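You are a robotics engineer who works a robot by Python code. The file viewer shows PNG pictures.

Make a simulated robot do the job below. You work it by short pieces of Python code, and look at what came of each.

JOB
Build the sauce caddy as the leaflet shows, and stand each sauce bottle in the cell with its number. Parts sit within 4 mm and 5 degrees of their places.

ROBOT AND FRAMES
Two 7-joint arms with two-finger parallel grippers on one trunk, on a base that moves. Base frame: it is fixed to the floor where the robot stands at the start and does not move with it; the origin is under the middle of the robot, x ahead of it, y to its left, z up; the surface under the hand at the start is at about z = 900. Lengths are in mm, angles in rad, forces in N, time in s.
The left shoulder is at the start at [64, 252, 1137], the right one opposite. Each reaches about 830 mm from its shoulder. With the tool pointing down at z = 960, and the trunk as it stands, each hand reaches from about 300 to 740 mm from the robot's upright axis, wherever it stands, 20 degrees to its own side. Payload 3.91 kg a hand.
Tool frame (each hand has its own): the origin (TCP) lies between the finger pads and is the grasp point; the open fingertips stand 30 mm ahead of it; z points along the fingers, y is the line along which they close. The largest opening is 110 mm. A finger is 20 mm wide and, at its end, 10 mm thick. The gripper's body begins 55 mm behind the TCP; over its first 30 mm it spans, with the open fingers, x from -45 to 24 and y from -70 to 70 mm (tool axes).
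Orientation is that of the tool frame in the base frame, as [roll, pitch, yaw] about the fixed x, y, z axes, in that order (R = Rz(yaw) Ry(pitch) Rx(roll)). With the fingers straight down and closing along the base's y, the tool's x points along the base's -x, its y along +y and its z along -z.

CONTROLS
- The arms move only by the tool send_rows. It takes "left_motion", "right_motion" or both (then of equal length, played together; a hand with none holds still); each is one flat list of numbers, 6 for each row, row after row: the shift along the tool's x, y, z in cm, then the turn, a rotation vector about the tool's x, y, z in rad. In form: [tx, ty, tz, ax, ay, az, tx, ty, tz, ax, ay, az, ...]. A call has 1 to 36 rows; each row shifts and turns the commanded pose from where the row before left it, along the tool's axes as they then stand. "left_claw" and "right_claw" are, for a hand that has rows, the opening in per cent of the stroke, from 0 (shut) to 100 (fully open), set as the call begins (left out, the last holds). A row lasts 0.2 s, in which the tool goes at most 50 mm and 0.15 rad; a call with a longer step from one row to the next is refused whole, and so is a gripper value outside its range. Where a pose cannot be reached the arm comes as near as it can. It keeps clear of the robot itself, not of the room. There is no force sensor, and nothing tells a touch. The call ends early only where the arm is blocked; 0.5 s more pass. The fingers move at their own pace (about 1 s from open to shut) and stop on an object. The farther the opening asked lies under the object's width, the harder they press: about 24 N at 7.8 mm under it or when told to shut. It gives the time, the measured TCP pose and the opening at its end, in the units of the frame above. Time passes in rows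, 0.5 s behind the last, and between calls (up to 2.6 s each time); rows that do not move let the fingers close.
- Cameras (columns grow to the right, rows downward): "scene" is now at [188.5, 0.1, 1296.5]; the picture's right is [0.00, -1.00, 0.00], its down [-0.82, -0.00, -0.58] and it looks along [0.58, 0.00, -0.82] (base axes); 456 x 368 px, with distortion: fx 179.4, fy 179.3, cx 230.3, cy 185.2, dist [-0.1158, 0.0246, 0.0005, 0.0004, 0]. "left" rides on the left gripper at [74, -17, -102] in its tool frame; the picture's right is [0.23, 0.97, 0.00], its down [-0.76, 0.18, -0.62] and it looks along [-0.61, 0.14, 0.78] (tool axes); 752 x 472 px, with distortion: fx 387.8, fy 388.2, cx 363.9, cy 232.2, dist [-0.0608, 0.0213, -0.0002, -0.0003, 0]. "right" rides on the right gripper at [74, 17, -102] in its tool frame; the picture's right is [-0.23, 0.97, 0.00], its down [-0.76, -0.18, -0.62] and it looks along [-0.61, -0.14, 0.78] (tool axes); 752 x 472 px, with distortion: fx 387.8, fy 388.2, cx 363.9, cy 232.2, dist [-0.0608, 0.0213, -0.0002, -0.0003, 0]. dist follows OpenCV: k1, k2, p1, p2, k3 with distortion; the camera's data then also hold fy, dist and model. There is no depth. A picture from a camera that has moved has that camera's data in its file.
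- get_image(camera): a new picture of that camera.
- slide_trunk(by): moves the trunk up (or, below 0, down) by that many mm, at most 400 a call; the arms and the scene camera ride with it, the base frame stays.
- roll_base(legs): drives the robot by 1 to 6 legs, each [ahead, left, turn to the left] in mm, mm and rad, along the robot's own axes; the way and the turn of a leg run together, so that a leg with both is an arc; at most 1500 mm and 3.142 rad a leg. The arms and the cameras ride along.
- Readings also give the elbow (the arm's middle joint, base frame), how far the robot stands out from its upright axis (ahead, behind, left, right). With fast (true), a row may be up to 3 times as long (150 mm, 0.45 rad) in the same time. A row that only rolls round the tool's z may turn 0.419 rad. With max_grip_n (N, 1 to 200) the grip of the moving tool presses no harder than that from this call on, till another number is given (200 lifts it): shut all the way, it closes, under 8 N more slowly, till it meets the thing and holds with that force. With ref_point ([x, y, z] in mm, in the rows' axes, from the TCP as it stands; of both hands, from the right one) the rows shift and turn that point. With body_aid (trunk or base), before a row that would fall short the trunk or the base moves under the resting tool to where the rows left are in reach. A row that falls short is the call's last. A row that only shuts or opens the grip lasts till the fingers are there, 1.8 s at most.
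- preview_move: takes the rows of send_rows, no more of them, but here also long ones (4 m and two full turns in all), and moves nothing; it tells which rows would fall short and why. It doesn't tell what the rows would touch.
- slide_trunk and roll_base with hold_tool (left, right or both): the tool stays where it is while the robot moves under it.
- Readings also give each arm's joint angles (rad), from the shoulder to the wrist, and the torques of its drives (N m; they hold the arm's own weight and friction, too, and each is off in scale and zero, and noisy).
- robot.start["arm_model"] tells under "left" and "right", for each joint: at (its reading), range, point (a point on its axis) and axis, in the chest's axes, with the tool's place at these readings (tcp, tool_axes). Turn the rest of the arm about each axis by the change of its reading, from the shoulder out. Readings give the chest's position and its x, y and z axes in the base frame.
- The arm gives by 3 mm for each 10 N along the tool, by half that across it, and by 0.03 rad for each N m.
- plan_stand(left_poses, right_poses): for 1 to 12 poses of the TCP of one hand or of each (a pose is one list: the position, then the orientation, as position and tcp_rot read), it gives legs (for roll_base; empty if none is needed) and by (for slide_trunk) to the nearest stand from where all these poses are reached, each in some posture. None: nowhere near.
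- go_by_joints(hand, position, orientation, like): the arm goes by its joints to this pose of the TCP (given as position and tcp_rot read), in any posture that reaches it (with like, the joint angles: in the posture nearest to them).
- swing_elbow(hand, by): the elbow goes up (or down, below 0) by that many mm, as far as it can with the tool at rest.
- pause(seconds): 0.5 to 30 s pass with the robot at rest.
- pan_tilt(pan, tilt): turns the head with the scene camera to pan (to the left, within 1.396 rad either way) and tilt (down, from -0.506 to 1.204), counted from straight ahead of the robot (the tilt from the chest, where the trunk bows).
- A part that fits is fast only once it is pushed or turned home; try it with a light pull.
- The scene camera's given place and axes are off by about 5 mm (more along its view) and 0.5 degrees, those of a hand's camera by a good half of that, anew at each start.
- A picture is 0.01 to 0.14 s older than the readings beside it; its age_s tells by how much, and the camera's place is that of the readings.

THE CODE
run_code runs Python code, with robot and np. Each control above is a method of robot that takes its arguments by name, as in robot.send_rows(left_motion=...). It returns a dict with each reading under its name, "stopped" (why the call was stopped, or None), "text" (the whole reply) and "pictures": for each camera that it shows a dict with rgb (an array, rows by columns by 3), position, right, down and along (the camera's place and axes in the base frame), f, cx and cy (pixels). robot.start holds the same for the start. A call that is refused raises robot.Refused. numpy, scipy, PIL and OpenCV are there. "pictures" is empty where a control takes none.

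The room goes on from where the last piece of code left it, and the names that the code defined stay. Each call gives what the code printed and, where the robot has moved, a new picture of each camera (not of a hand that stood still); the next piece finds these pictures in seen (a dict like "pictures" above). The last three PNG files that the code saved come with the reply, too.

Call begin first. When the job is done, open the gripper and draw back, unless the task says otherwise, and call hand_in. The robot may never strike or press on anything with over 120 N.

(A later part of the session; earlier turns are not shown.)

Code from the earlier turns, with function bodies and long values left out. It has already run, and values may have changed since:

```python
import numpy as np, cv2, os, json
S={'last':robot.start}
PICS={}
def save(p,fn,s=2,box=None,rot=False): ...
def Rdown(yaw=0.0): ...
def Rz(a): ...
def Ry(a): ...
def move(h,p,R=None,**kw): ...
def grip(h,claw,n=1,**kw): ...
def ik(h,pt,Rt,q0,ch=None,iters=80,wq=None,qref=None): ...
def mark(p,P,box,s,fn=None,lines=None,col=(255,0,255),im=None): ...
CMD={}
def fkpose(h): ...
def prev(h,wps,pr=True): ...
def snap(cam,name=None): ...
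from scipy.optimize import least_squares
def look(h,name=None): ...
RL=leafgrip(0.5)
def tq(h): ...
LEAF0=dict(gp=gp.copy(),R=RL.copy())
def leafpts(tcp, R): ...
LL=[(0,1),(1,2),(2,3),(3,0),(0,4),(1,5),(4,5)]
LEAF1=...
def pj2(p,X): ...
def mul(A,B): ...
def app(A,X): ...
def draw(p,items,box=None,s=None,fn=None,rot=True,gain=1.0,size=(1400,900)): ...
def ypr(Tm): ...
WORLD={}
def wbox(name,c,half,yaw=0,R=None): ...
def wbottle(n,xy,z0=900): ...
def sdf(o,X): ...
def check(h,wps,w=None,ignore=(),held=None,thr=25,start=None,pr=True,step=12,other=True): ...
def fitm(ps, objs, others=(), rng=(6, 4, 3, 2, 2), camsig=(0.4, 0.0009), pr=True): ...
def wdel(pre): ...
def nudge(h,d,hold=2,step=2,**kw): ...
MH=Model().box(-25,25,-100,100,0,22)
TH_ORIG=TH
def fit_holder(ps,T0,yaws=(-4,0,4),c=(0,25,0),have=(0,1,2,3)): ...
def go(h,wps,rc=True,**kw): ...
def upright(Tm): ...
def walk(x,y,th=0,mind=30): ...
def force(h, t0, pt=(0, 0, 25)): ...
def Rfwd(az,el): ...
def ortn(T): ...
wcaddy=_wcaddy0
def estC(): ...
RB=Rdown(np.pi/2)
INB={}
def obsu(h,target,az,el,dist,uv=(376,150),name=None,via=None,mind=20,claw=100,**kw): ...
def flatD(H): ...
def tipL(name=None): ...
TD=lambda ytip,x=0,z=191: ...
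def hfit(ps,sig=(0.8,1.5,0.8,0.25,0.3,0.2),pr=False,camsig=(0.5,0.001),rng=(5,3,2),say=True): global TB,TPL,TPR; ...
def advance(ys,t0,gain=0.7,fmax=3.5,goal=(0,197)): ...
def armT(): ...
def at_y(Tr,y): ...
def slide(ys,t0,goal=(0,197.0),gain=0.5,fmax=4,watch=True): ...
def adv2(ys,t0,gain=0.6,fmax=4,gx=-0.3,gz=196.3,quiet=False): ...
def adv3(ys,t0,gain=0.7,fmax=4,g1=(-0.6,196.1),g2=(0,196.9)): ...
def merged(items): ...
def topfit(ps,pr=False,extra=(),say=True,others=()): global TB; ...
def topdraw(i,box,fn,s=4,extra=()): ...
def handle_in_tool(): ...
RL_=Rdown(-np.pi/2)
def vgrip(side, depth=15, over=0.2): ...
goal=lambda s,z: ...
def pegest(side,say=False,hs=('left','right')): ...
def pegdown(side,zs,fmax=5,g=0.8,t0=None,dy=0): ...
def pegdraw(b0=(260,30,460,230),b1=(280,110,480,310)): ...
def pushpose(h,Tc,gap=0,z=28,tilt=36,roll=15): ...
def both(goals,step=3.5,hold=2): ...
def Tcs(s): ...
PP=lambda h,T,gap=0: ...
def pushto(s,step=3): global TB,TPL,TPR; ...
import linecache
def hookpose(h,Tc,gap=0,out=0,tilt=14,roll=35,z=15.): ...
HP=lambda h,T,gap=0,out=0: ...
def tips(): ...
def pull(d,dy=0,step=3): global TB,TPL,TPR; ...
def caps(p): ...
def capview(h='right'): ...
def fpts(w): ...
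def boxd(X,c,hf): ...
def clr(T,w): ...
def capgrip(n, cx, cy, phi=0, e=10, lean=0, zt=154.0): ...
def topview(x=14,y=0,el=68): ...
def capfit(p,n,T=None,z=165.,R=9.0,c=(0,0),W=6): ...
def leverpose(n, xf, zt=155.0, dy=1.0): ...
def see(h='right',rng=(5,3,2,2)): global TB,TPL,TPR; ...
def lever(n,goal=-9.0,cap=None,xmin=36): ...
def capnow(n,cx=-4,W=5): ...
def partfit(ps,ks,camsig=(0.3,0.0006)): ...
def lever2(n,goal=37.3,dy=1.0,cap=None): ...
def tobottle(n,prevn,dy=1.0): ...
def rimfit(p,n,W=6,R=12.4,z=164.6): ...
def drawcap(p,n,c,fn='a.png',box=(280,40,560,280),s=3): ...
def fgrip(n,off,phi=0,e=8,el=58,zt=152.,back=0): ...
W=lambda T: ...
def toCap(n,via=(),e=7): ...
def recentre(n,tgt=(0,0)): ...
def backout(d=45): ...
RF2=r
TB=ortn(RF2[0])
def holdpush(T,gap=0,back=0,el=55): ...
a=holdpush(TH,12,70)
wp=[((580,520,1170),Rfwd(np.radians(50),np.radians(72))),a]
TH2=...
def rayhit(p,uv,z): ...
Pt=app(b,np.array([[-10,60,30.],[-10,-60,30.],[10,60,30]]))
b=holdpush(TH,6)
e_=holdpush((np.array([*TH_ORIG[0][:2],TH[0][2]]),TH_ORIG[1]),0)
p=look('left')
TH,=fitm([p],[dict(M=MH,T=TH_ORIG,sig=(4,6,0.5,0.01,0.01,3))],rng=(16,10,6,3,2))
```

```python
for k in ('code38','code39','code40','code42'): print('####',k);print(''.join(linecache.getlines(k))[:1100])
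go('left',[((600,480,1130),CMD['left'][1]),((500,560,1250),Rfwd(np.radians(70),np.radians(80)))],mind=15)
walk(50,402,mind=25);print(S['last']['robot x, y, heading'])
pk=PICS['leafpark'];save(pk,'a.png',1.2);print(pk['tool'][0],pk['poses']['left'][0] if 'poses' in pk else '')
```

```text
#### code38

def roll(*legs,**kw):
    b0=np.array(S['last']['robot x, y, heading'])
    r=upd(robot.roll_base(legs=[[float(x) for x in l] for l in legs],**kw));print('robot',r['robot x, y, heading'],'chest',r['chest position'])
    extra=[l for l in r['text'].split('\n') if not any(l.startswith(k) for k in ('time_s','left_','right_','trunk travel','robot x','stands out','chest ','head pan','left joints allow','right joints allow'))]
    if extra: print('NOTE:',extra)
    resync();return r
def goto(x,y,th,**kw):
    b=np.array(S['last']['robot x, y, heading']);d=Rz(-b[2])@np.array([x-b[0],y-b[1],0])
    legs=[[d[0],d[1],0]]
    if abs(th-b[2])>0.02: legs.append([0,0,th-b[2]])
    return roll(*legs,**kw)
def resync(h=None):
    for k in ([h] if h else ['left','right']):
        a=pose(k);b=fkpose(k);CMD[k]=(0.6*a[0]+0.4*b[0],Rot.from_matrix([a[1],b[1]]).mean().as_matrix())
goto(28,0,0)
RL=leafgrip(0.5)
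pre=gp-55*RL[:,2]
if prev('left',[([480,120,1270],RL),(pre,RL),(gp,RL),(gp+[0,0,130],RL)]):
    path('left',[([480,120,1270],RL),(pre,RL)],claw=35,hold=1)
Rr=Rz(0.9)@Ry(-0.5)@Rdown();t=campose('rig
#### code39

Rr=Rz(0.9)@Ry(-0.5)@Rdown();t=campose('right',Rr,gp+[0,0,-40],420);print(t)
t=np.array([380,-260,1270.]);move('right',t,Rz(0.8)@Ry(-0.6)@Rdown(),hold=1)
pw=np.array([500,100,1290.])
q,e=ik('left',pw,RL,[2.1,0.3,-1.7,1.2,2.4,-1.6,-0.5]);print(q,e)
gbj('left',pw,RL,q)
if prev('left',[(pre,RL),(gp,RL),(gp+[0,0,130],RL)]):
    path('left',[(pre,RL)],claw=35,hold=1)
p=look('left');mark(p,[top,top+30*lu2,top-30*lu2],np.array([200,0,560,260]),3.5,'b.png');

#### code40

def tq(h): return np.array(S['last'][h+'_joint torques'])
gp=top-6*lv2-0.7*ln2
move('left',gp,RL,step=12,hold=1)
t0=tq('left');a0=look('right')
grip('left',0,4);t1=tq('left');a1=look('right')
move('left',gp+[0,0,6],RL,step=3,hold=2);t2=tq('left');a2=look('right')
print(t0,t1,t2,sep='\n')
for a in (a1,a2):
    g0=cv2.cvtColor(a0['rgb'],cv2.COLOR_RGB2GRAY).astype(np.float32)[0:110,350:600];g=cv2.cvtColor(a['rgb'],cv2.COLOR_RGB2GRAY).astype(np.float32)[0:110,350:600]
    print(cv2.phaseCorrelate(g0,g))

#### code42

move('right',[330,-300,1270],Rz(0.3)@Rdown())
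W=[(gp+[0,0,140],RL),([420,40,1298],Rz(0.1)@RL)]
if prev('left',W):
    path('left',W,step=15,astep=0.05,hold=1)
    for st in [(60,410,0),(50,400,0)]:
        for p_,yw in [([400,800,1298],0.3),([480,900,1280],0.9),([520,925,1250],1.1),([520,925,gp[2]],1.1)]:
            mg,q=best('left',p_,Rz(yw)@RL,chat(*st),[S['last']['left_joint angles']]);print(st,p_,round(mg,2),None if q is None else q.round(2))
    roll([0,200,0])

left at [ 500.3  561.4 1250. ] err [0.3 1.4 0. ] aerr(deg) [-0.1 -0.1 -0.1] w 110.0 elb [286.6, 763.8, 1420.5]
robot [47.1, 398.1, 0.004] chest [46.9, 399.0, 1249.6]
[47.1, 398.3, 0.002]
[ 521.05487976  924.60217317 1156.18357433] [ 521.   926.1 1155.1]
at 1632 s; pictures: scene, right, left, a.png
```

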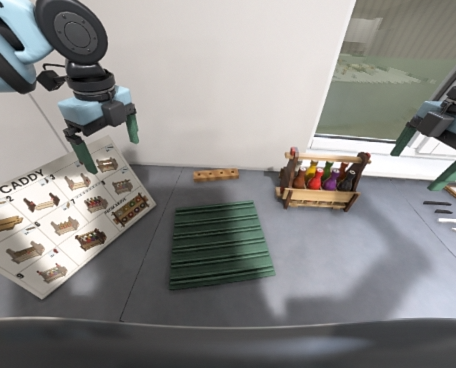

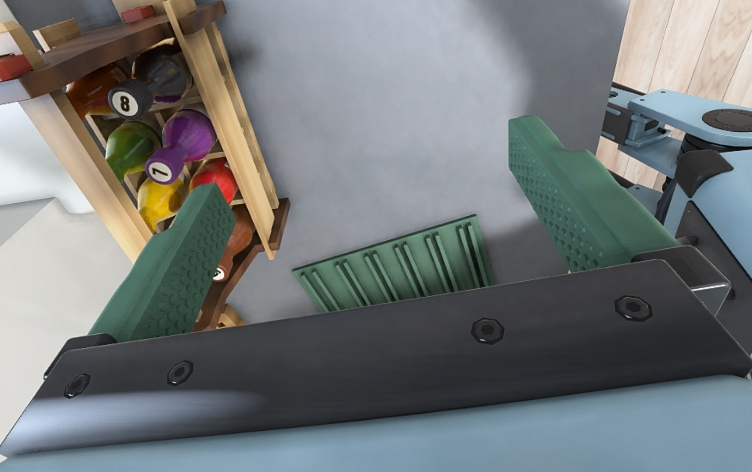

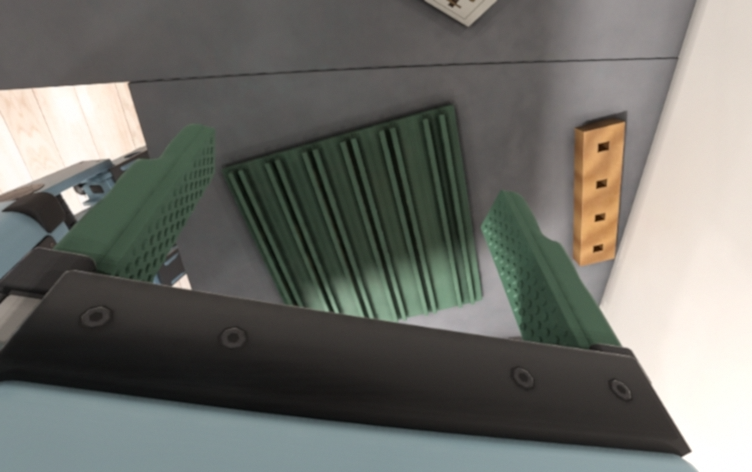

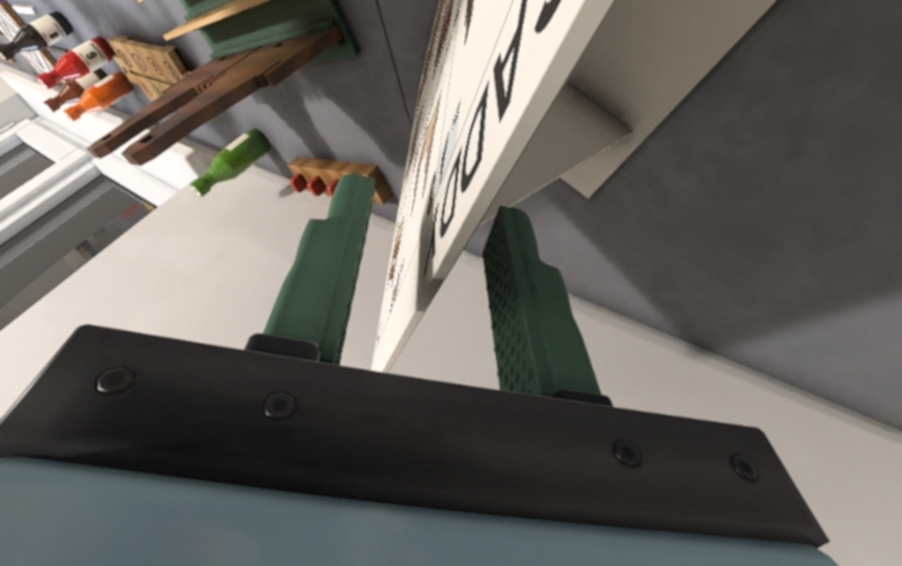

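```python
go('right',[((440,20,1250),RB)],mind=15)
RP=LEAF1['R'];PARK=LEAF1['gp']
wp=[((460,700,1280),Rdown(-0.9)),((440,800,1280),Rdown(-0.4)),(PARK-70*RP[:,2],RP)]
q=S['last']['left_joint angles']
for w in wp+[(PARK,RP)]:
    q,e=ik('left',np.array(w[0],float),w[1],q);print(np.round(q,2),round(e,4))
go('left',wp,mind=10,claw=35,hold=2,step=20)
print(S['last']['left_joint angles'])
p=look('left');mark(p,leafpts(PARK,RP),np.array([0,0,752,472]),1.3,'a.png',LL);
```

```text
right at [ 439.8   20.6 1251.1] err [-0.2  0.6  1.1] aerr(deg) [-0.2 -0.  -0.4] w 109.7 elb [188.4, -141.7, 1365.4]
[ 2.65  0.88 -2.08  1.75  2.13 -1.69 -0.14] 0.0
[ 2.78  1.08 -2.2   1.73  2.04 -1.8   0.15] 0.0
[ 2.36  1.14 -2.22  0.81  2.52 -1.74 -0.75] 0.0
[ 2.32  1.2  -2.24  1.07  2.51 -1.52 -0.68] 0.0
  near left ('finger', 'leaflet') (23.3, [485.0, 909.0, 1235.0])
left at [ 508.7  968.7 1209.8] err [-0.2 -0.3 -1.4] aerr(deg) [ 0.  -0.3  0. ] w 38.4 elb [206.4, 946.2, 1304.2]
[2.244, 1.164, -1.991, 0.806, 2.403, -1.77, -0.709]
at 1639 s; pictures: scene, right, left, a.png
```

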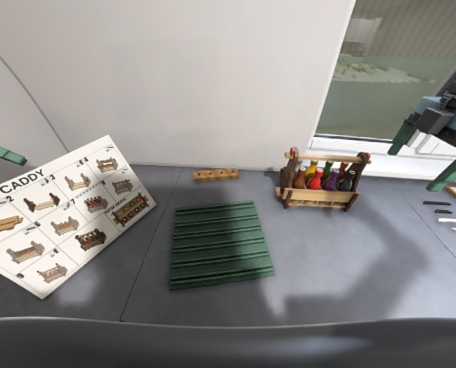

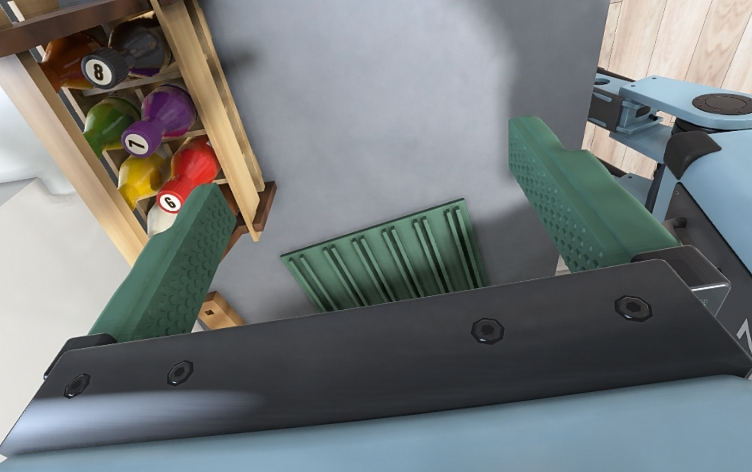

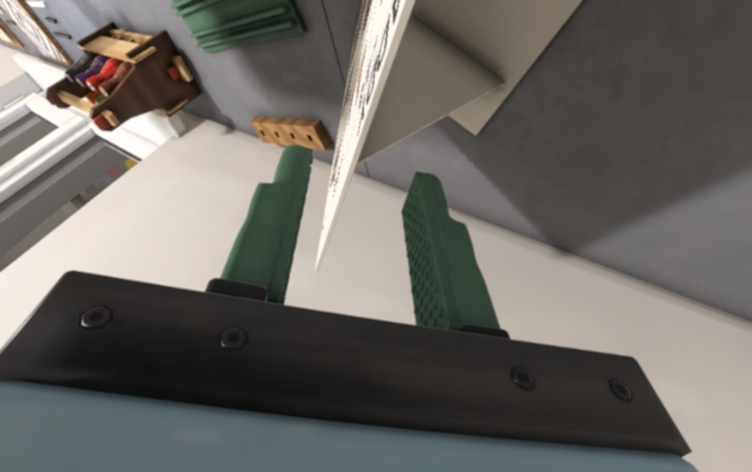

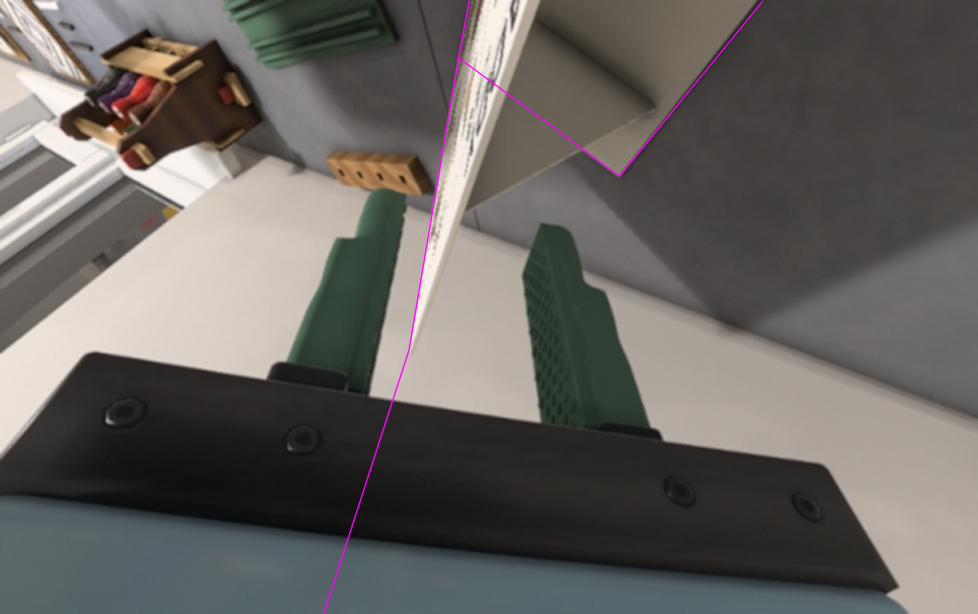

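```python
go('left',[(PARK+[0,0,-0.5],RP)],mind=3,step=10,hold=2,ignore=('leaflet',))
p=look('left');print(p['tool'][0].round(1),pk['tool'][0].round(1))
from PIL import Image
Image.fromarray(np.vstack([pk['rgb'][:330,200:620],p['rgb'][:330,200:620]])).resize((756,1188)).save('a.png')
```

```text
left at [ 519.5  925.7 1158.5] err [-0.5  0.7  1.1] aerr(deg) [-0.1  0.2 -0. ] w 38.4 elb [195.8, 958.2, 1288.1]
[ 519.6  925.1 1158.1] [ 521.1  924.6 1156.2]
at 1641 s; pictures: scene, left, a.png
```

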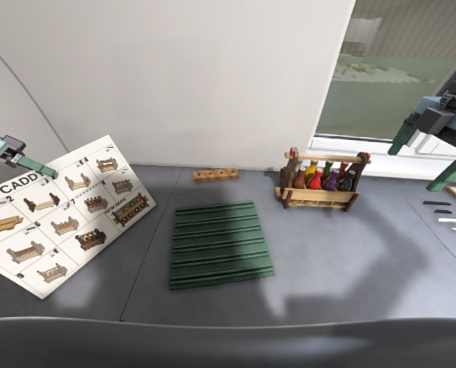

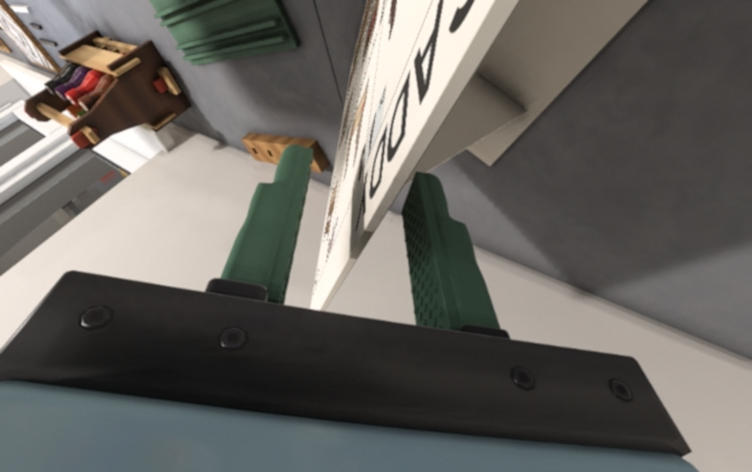

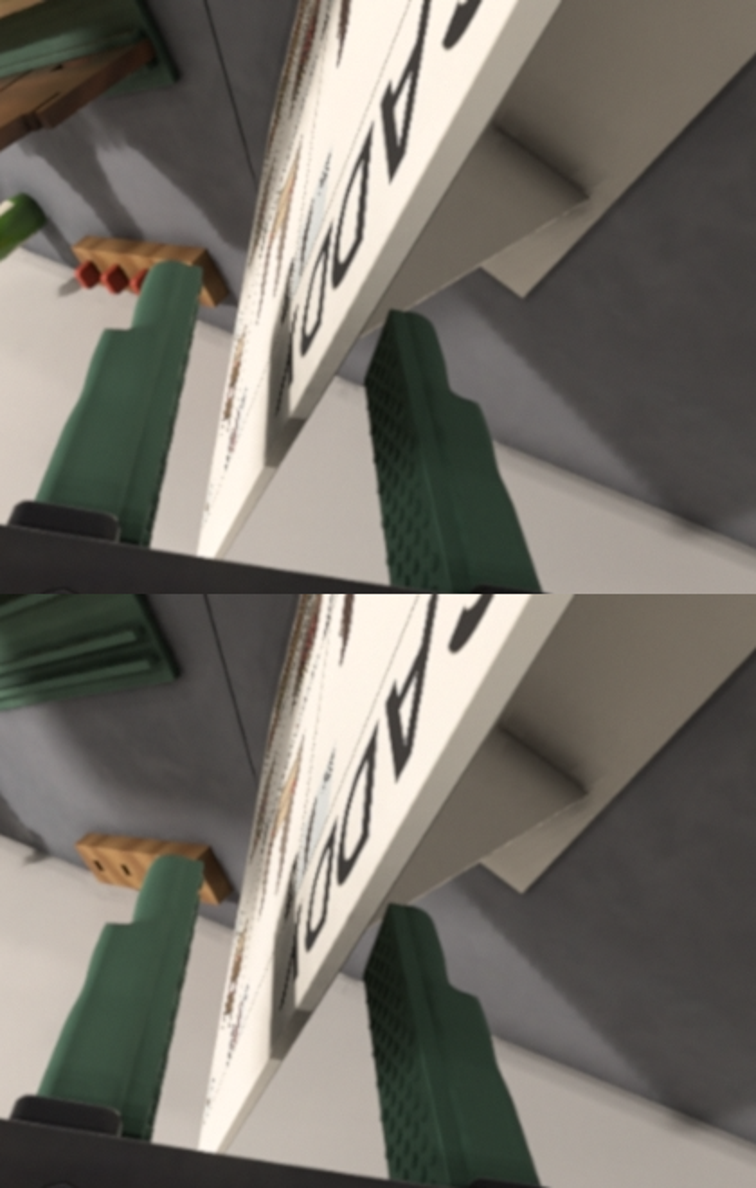

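```python
Lq=leafpts(np.zeros(3),np.eye(3))
def quad(a,b,c,d,n=14,m=10):
    return np.array([(a+(b-a)*u)*(1-v)+(d+(c-d)*u)*v for u in np.linspace(0,1,n) for v in np.linspace(0,1,m)])
LH=np.vstack([quad(Lq[0],Lq[1],Lq[2],Lq[3]),quad(Lq[0],Lq[1],Lq[5],Lq[4]),quad(Lq[4],Lq[5],Lq[2],Lq[3])])
wdel('leaflet')
nudge('left',[0.5,0,-1.0])
grip('left',10,3);grip('left',0,3);a0=look('left');t0=tq('left')
move('left',PARK+[0,0,30],RP,step=6,hold=3);print(force('left',t0))
a1=look('left')
mark(a1,leafpts(*a1['tool']),np.array([0,0,752,472]),1.3,'a.png',LL)
RLf=LEAF0['R'];print(np.abs(RLf-RL).max())
WB=[(PARK+[0,0,60],RP),((470,885,1265),Rz(0.92)@RLf),((385,780,1285),Rz(0.68)@RLf),((395,620,1290),Rz(0.5)@RLf),((439,438,1298),Rz(0.1)@RLf)]
check('left',[(np.array(a,float),b) for a,b in WB],held=LH,thr=60);prev('left',WB)
```

```text
left w 11.3
left w 2.6
left at [ 519.8  925.5 1189.1] err [-0.2  0.5  1.2] aerr(deg) [ 0.1 -0.  -0.1] w 2.6 elb [195.9, 951.6, 1301.6]
[-0.2  1.3 -2.9]
0.0
  near left ('held', 'table') (44.0, [520.0, 925.0, 1198.0])
every row is in reach
at 1646 s; pictures: scene, left, a.png
```

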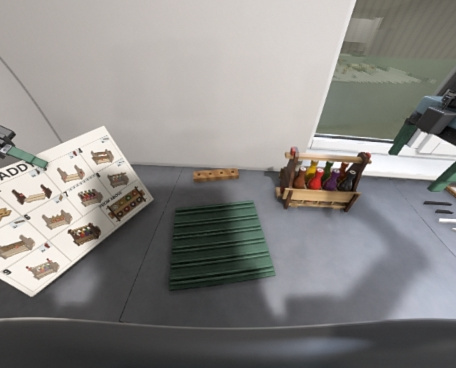

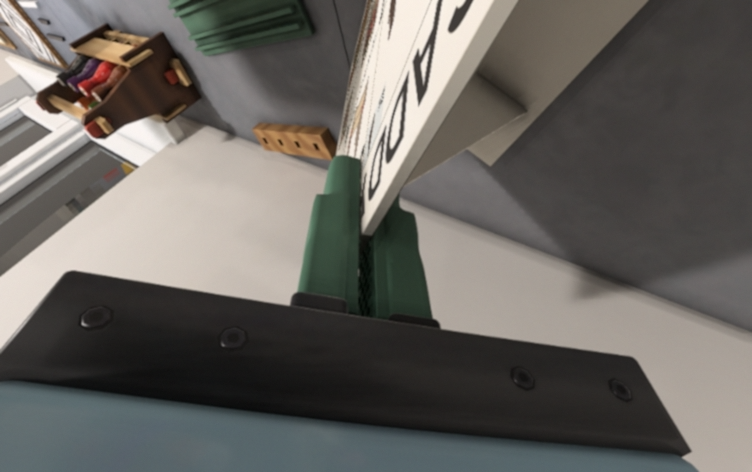

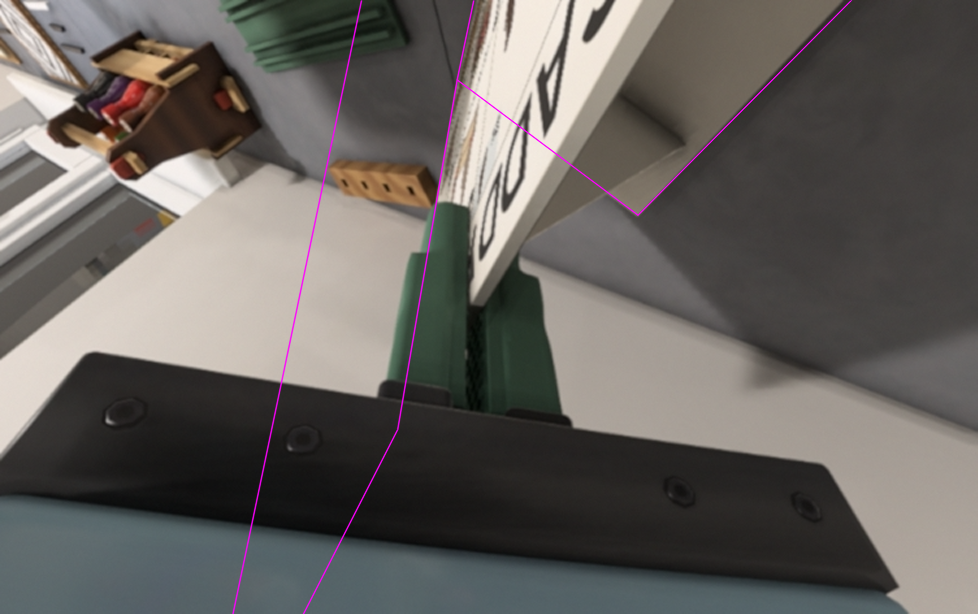

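```python
go('left',WB,held=LH,mind=20,step=15,astep=0.05,hold=2)
print(S['last']['left_joint angles'],S['last']['left_width'])
# clearance of the carried leaflet during the drive
b=np.array(S['last']['robot x, y, heading']);X=LH@CMD['left'][1].T+CMD['left'][0];res={}
for s in np.linspace(0,1,30):
    for n,o in WORLD.items():
        v=sdf(o,X+s*np.array([28-b[0],-b[1],0])).min()
        if v<res.get(n,120): res[n]=round(v)
print(sorted(res.items(),key=lambda a:a[1])[:4])
assert min(res.values(),default=120)>40
walk(28,0,mind=25);print(S['last']['robot x, y, heading'],CMD['left'][0])
a1=look('left');mark(a1,leafpts(*a1['tool']),np.array([0,0,752,472]),1.0,'a.png',LL);
```

```text
left at [ 438.5  438.8 1299.7] err [-0.5  0.8  1.7] aerr(deg) [-0.2 -0.   0.2] w 2.6 elb [351.7, 771.9, 1366.3]
[2.105, 0.457, -1.529, 1.466, 2.552, -1.553, -0.312] 2.6
[]
robot [28.6, -2.6, 0.002] chest [21.9, -2.5, 1253.8]
[28.6, -2.1, 0.002] [ 418.95814003   36.786651   1299.23950614]
at 1660 s; pictures: scene, right, left, a.png
```

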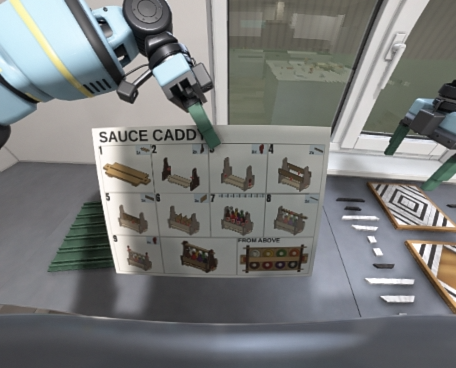

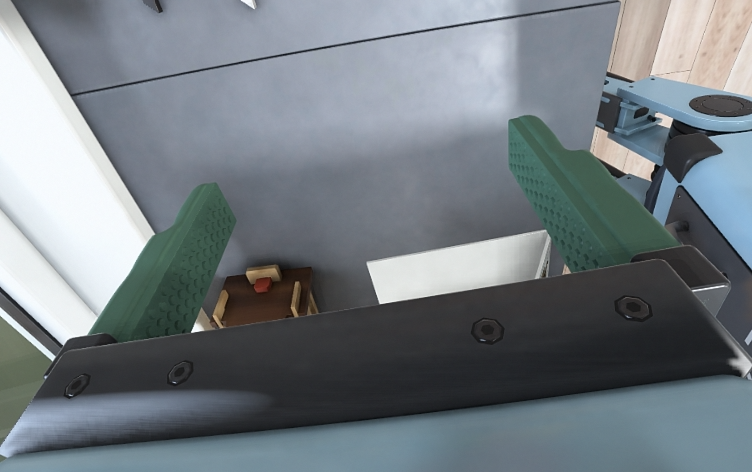

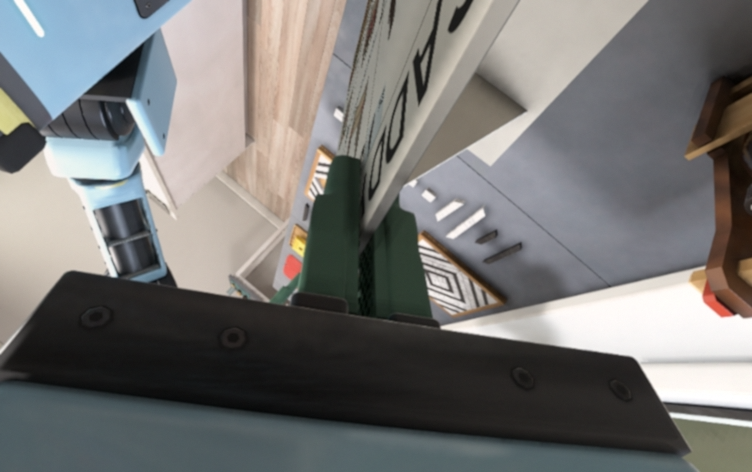

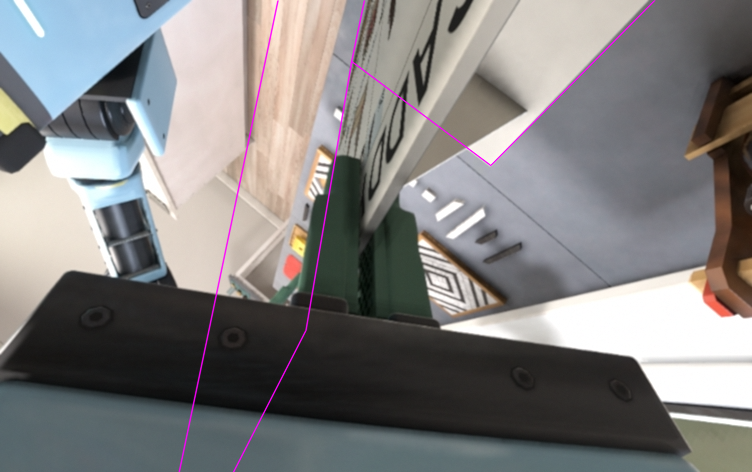

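```python
gp0=LEAF0['gp']
go('left',[(gp0+[-20,8,90],RLf),(gp0+[-2,0,40],RLf),(gp0+[0,0,10],RLf)],held=LH,mind=8,step=12,astep=0.04,hold=2)
t0=tq('left')
for dz in (4,1.5,0,-1.2,-2.4):
    move('left',gp0+[0,0,dz],RLf,step=4,hold=2,quiet=True);F=force('left',t0);print(dz,F,fkpose('left')[0].round(1))
    if F[2]>3: break
```

```text
near left ('held', 'table') (14.0, [494.0, -7.0, 1168.0])
left at [ 494.8   -7.6 1166.4] err [ 1.  -0.2 -1.5] aerr(deg) [ 0.2 -0.1  0. ] w 2.6 elb [368.3, 290.1, 1294.1]
4 [-0.3  0.  -0.4] [ 495.1   -5.5 1160.8]
1.5 [0.1 0.2 0.3] [ 494.8   -6.4 1159.7]
0 [-0.2 -0.1 -0.1] [ 494.2   -5.9 1156.9]
-1.2 [0.1 0.4 1.1] [ 494.7   -6.3 1156.1]
-2.4 [0.1 0.4 2.3] [ 494.9   -6.4 1156.7]
at 1667 s; pictures: scene, left
```

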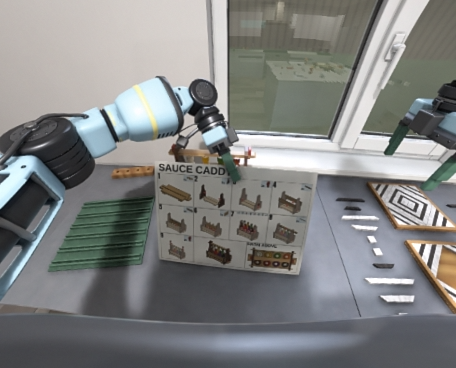

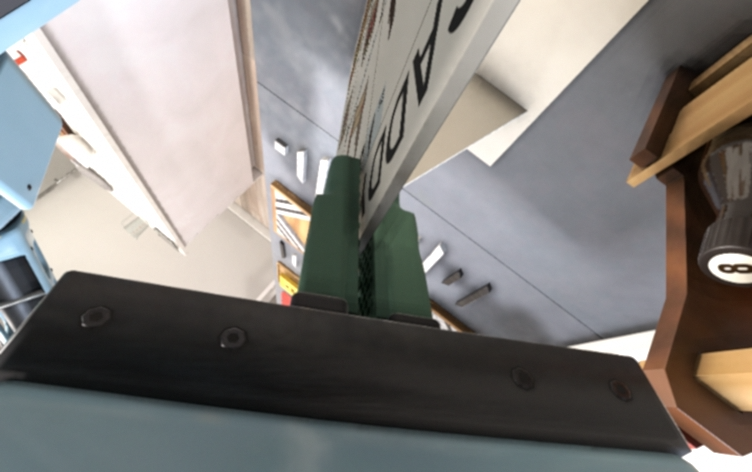

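```python
nudge('left',[0,0,0.6])
grip('left',35,3)
P=CMD['left'][0]
go('left',[(P-70*RLf[:,2],RLf)],mind=10,step=12)
Lw=leafpts(gp0,RLf);cc=Lw[:4].mean(0);u=Lw[1]-Lw[0];u/=np.linalg.norm(u);v=Lw[3]-Lw[0];v/=np.linalg.norm(v)
wbox('leaflet',cc,(212,152,4),R=np.c_[u,v,np.cross(u,v)])
go('left',[((510,130,1290),RLf),((480,340,1270),RL_)],mind=15,claw=100,hold=1)
p=snap('scene');mark(p,Lw,np.array([100,100,400,340]),3.5,'a.png',LL);
print(list(robot.start['pictures']))
```

```text
left w 38.7
left at [ 527.4   24.5 1210. ] err [-0.5  2.   0.6] aerr(deg) [-0.   0.1  0.1] w 38.7 elb [369.7, 276.7, 1309.8]
left at [ 480.9  341.1 1271.2] err [0.9 1.1 1.2] aerr(deg) [ 0.1 -0.   0.1] w 109.8 elb [236.4, 497.2, 1360.0]
['scene', 'right', 'left']
at 1674 s; pictures: scene, left, a.png
```

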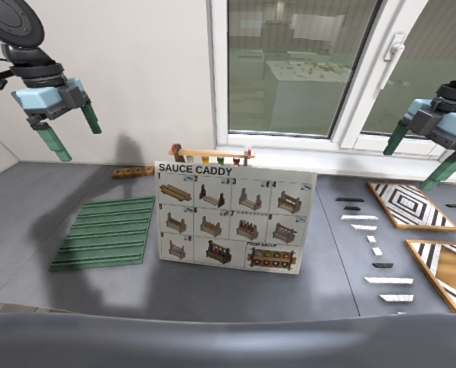

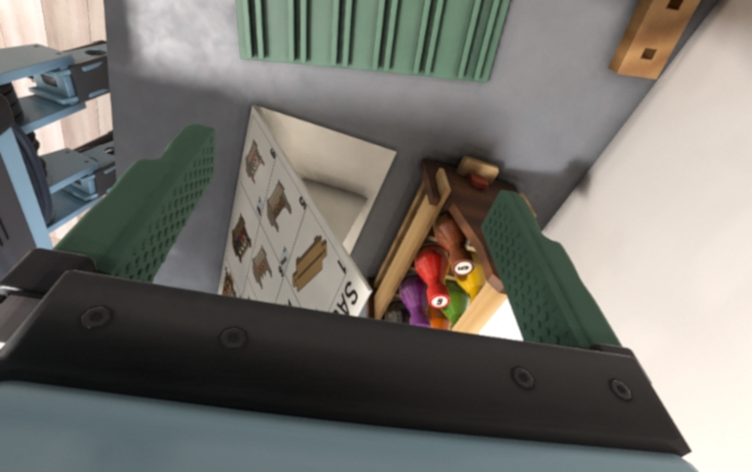

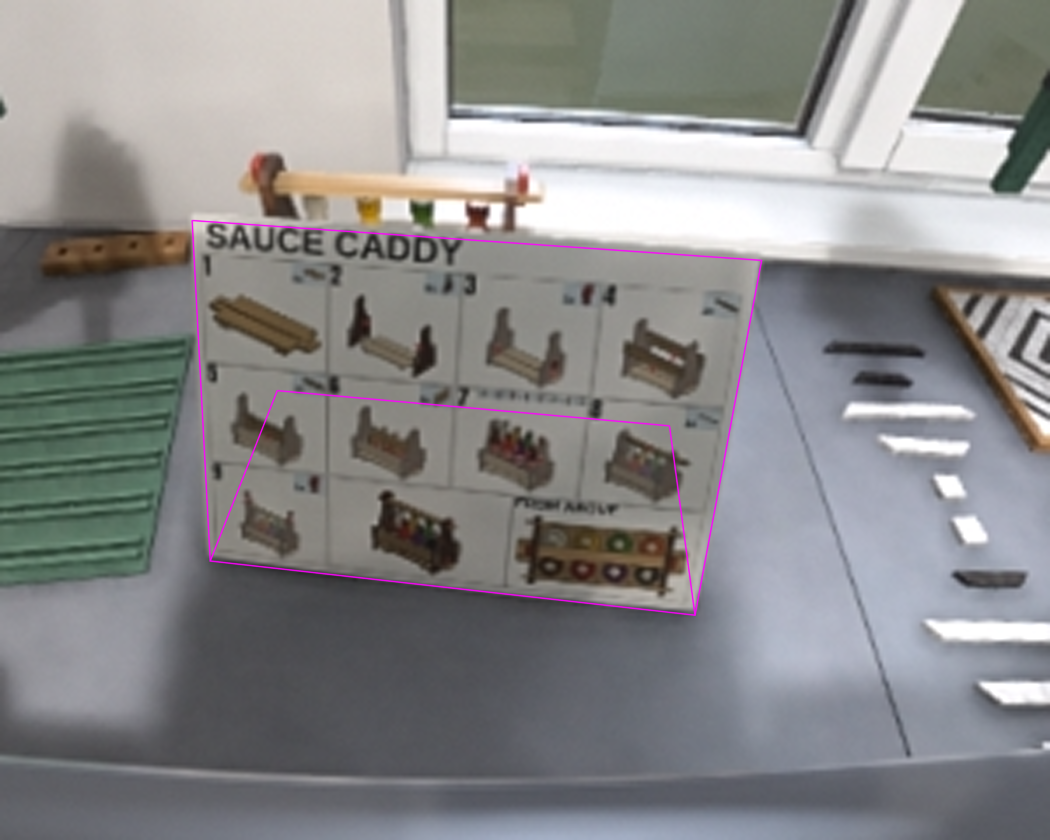

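```python
R=Rz(np.radians(-4))@Ry(np.radians(-15))@RB
go('right',[((520,-260,1260),R),((630,-70,1235),R)],mind=20,hold=2)
p=look('right');old=TB;q=see(rng=(8,5,3,2));print(ypr(TB),ypr(old))
print({n:capfit(q,n) for n in range(2,9) if capfit(q,n)[0]>45})
save(p,'a.png',2,(200,0,620,310))
go('right',[((520,-260,1270),R),((430,-370,1270),RB)],mind=20,hold=2)
go('left',[((430,340,1270),RL_)],mind=20,hold=2)
s0=robot.start['pictures']['scene'];s1=snap('scene')
Image.fromarray(np.hstack([s0['rgb'],s1['rgb']])).resize((1596,644),Image.LANCZOS).save('b.png')
print(S['last']['left_width'],S['last']['right_width'])
```

```text
right at [ 629.9  -70.5 1235.2] err [-0.1 -0.5  0.2] aerr(deg) [-0.1 -0.1  0.1] w 109.7 elb [341.1, -257.9, 1393.8]
p [663.04  64.92 900.09] rpy(deg) [-0.03  0.1  -4.21] p [663.13  64.71 899.7 ] rpy(deg) [-0.02  0.1  -4.12]
{3: (46, -0.5, 0.75), 5: (70, 0.5, -1.0), 6: (109, -1.25, -1.25), 7: (88, -0.25, -0.75), 8: (149, -1.75, 0.0)}
right at [ 429.3 -372.  1269.3] err [-0.7 -2.  -0.7] aerr(deg) [ 0.1  0.2 -0. ] w 109.7 elb [176.6, -528.1, 1385.2]
left at [ 429.8  340.9 1270.2] err [-0.2  0.9  0.2] aerr(deg) [-0.1 -0.1  0.2] w 109.8 elb [207.4, 523.3, 1355.0]
109.8 109.7
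at 1684 s; pictures: scene, right, left, a.png, b.png
```

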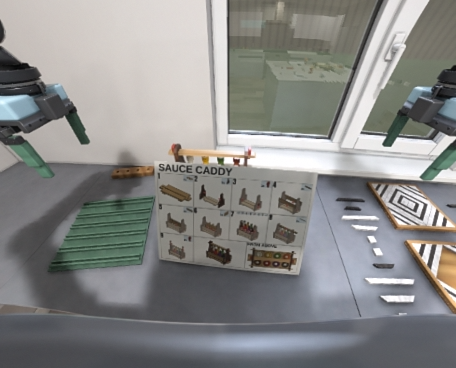

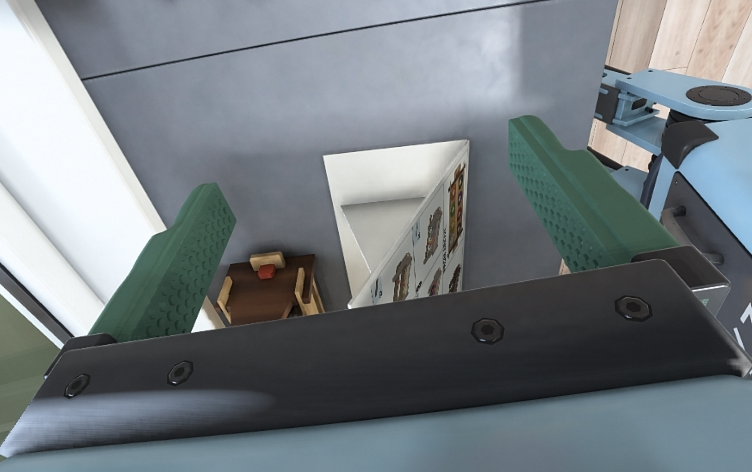

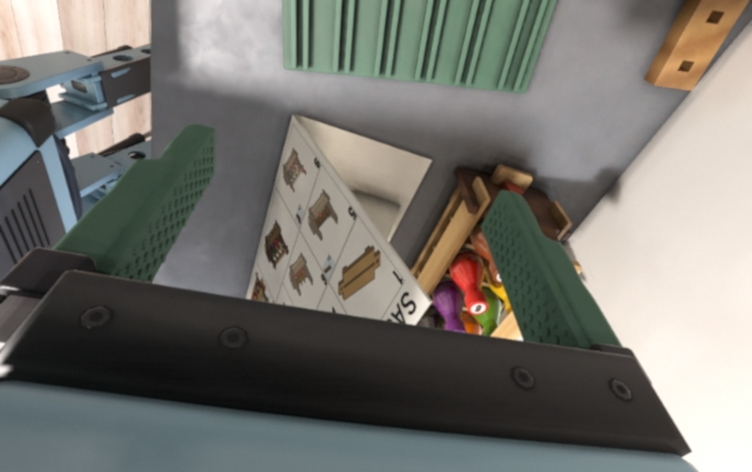

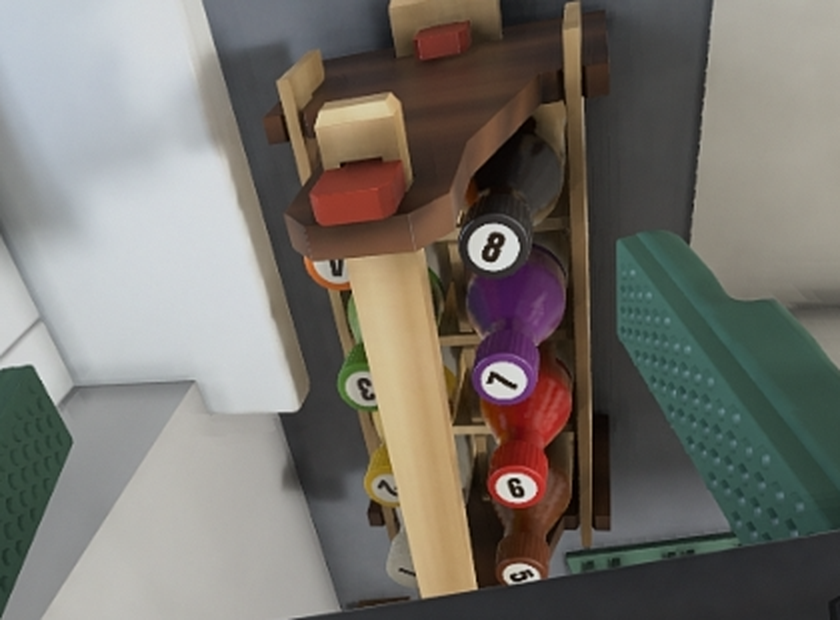

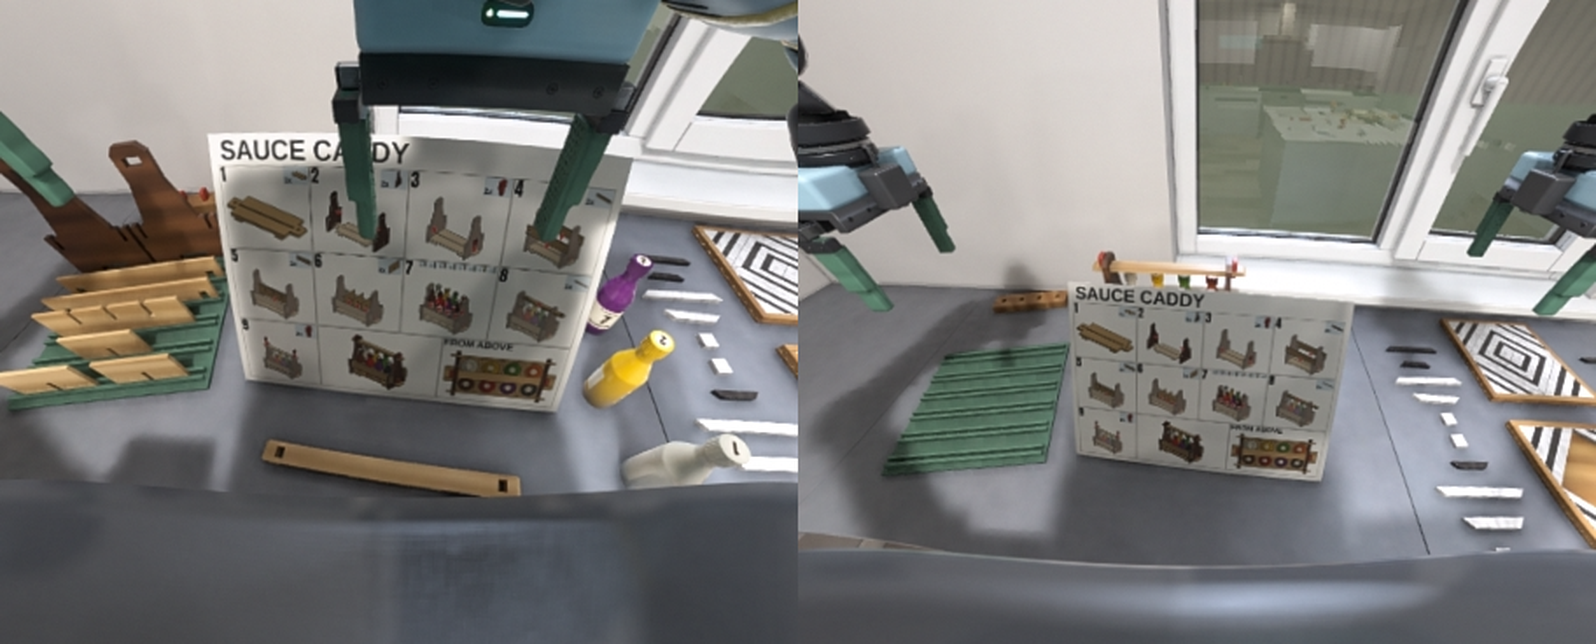

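Request:
hand_in()

```text
Handed in.
```

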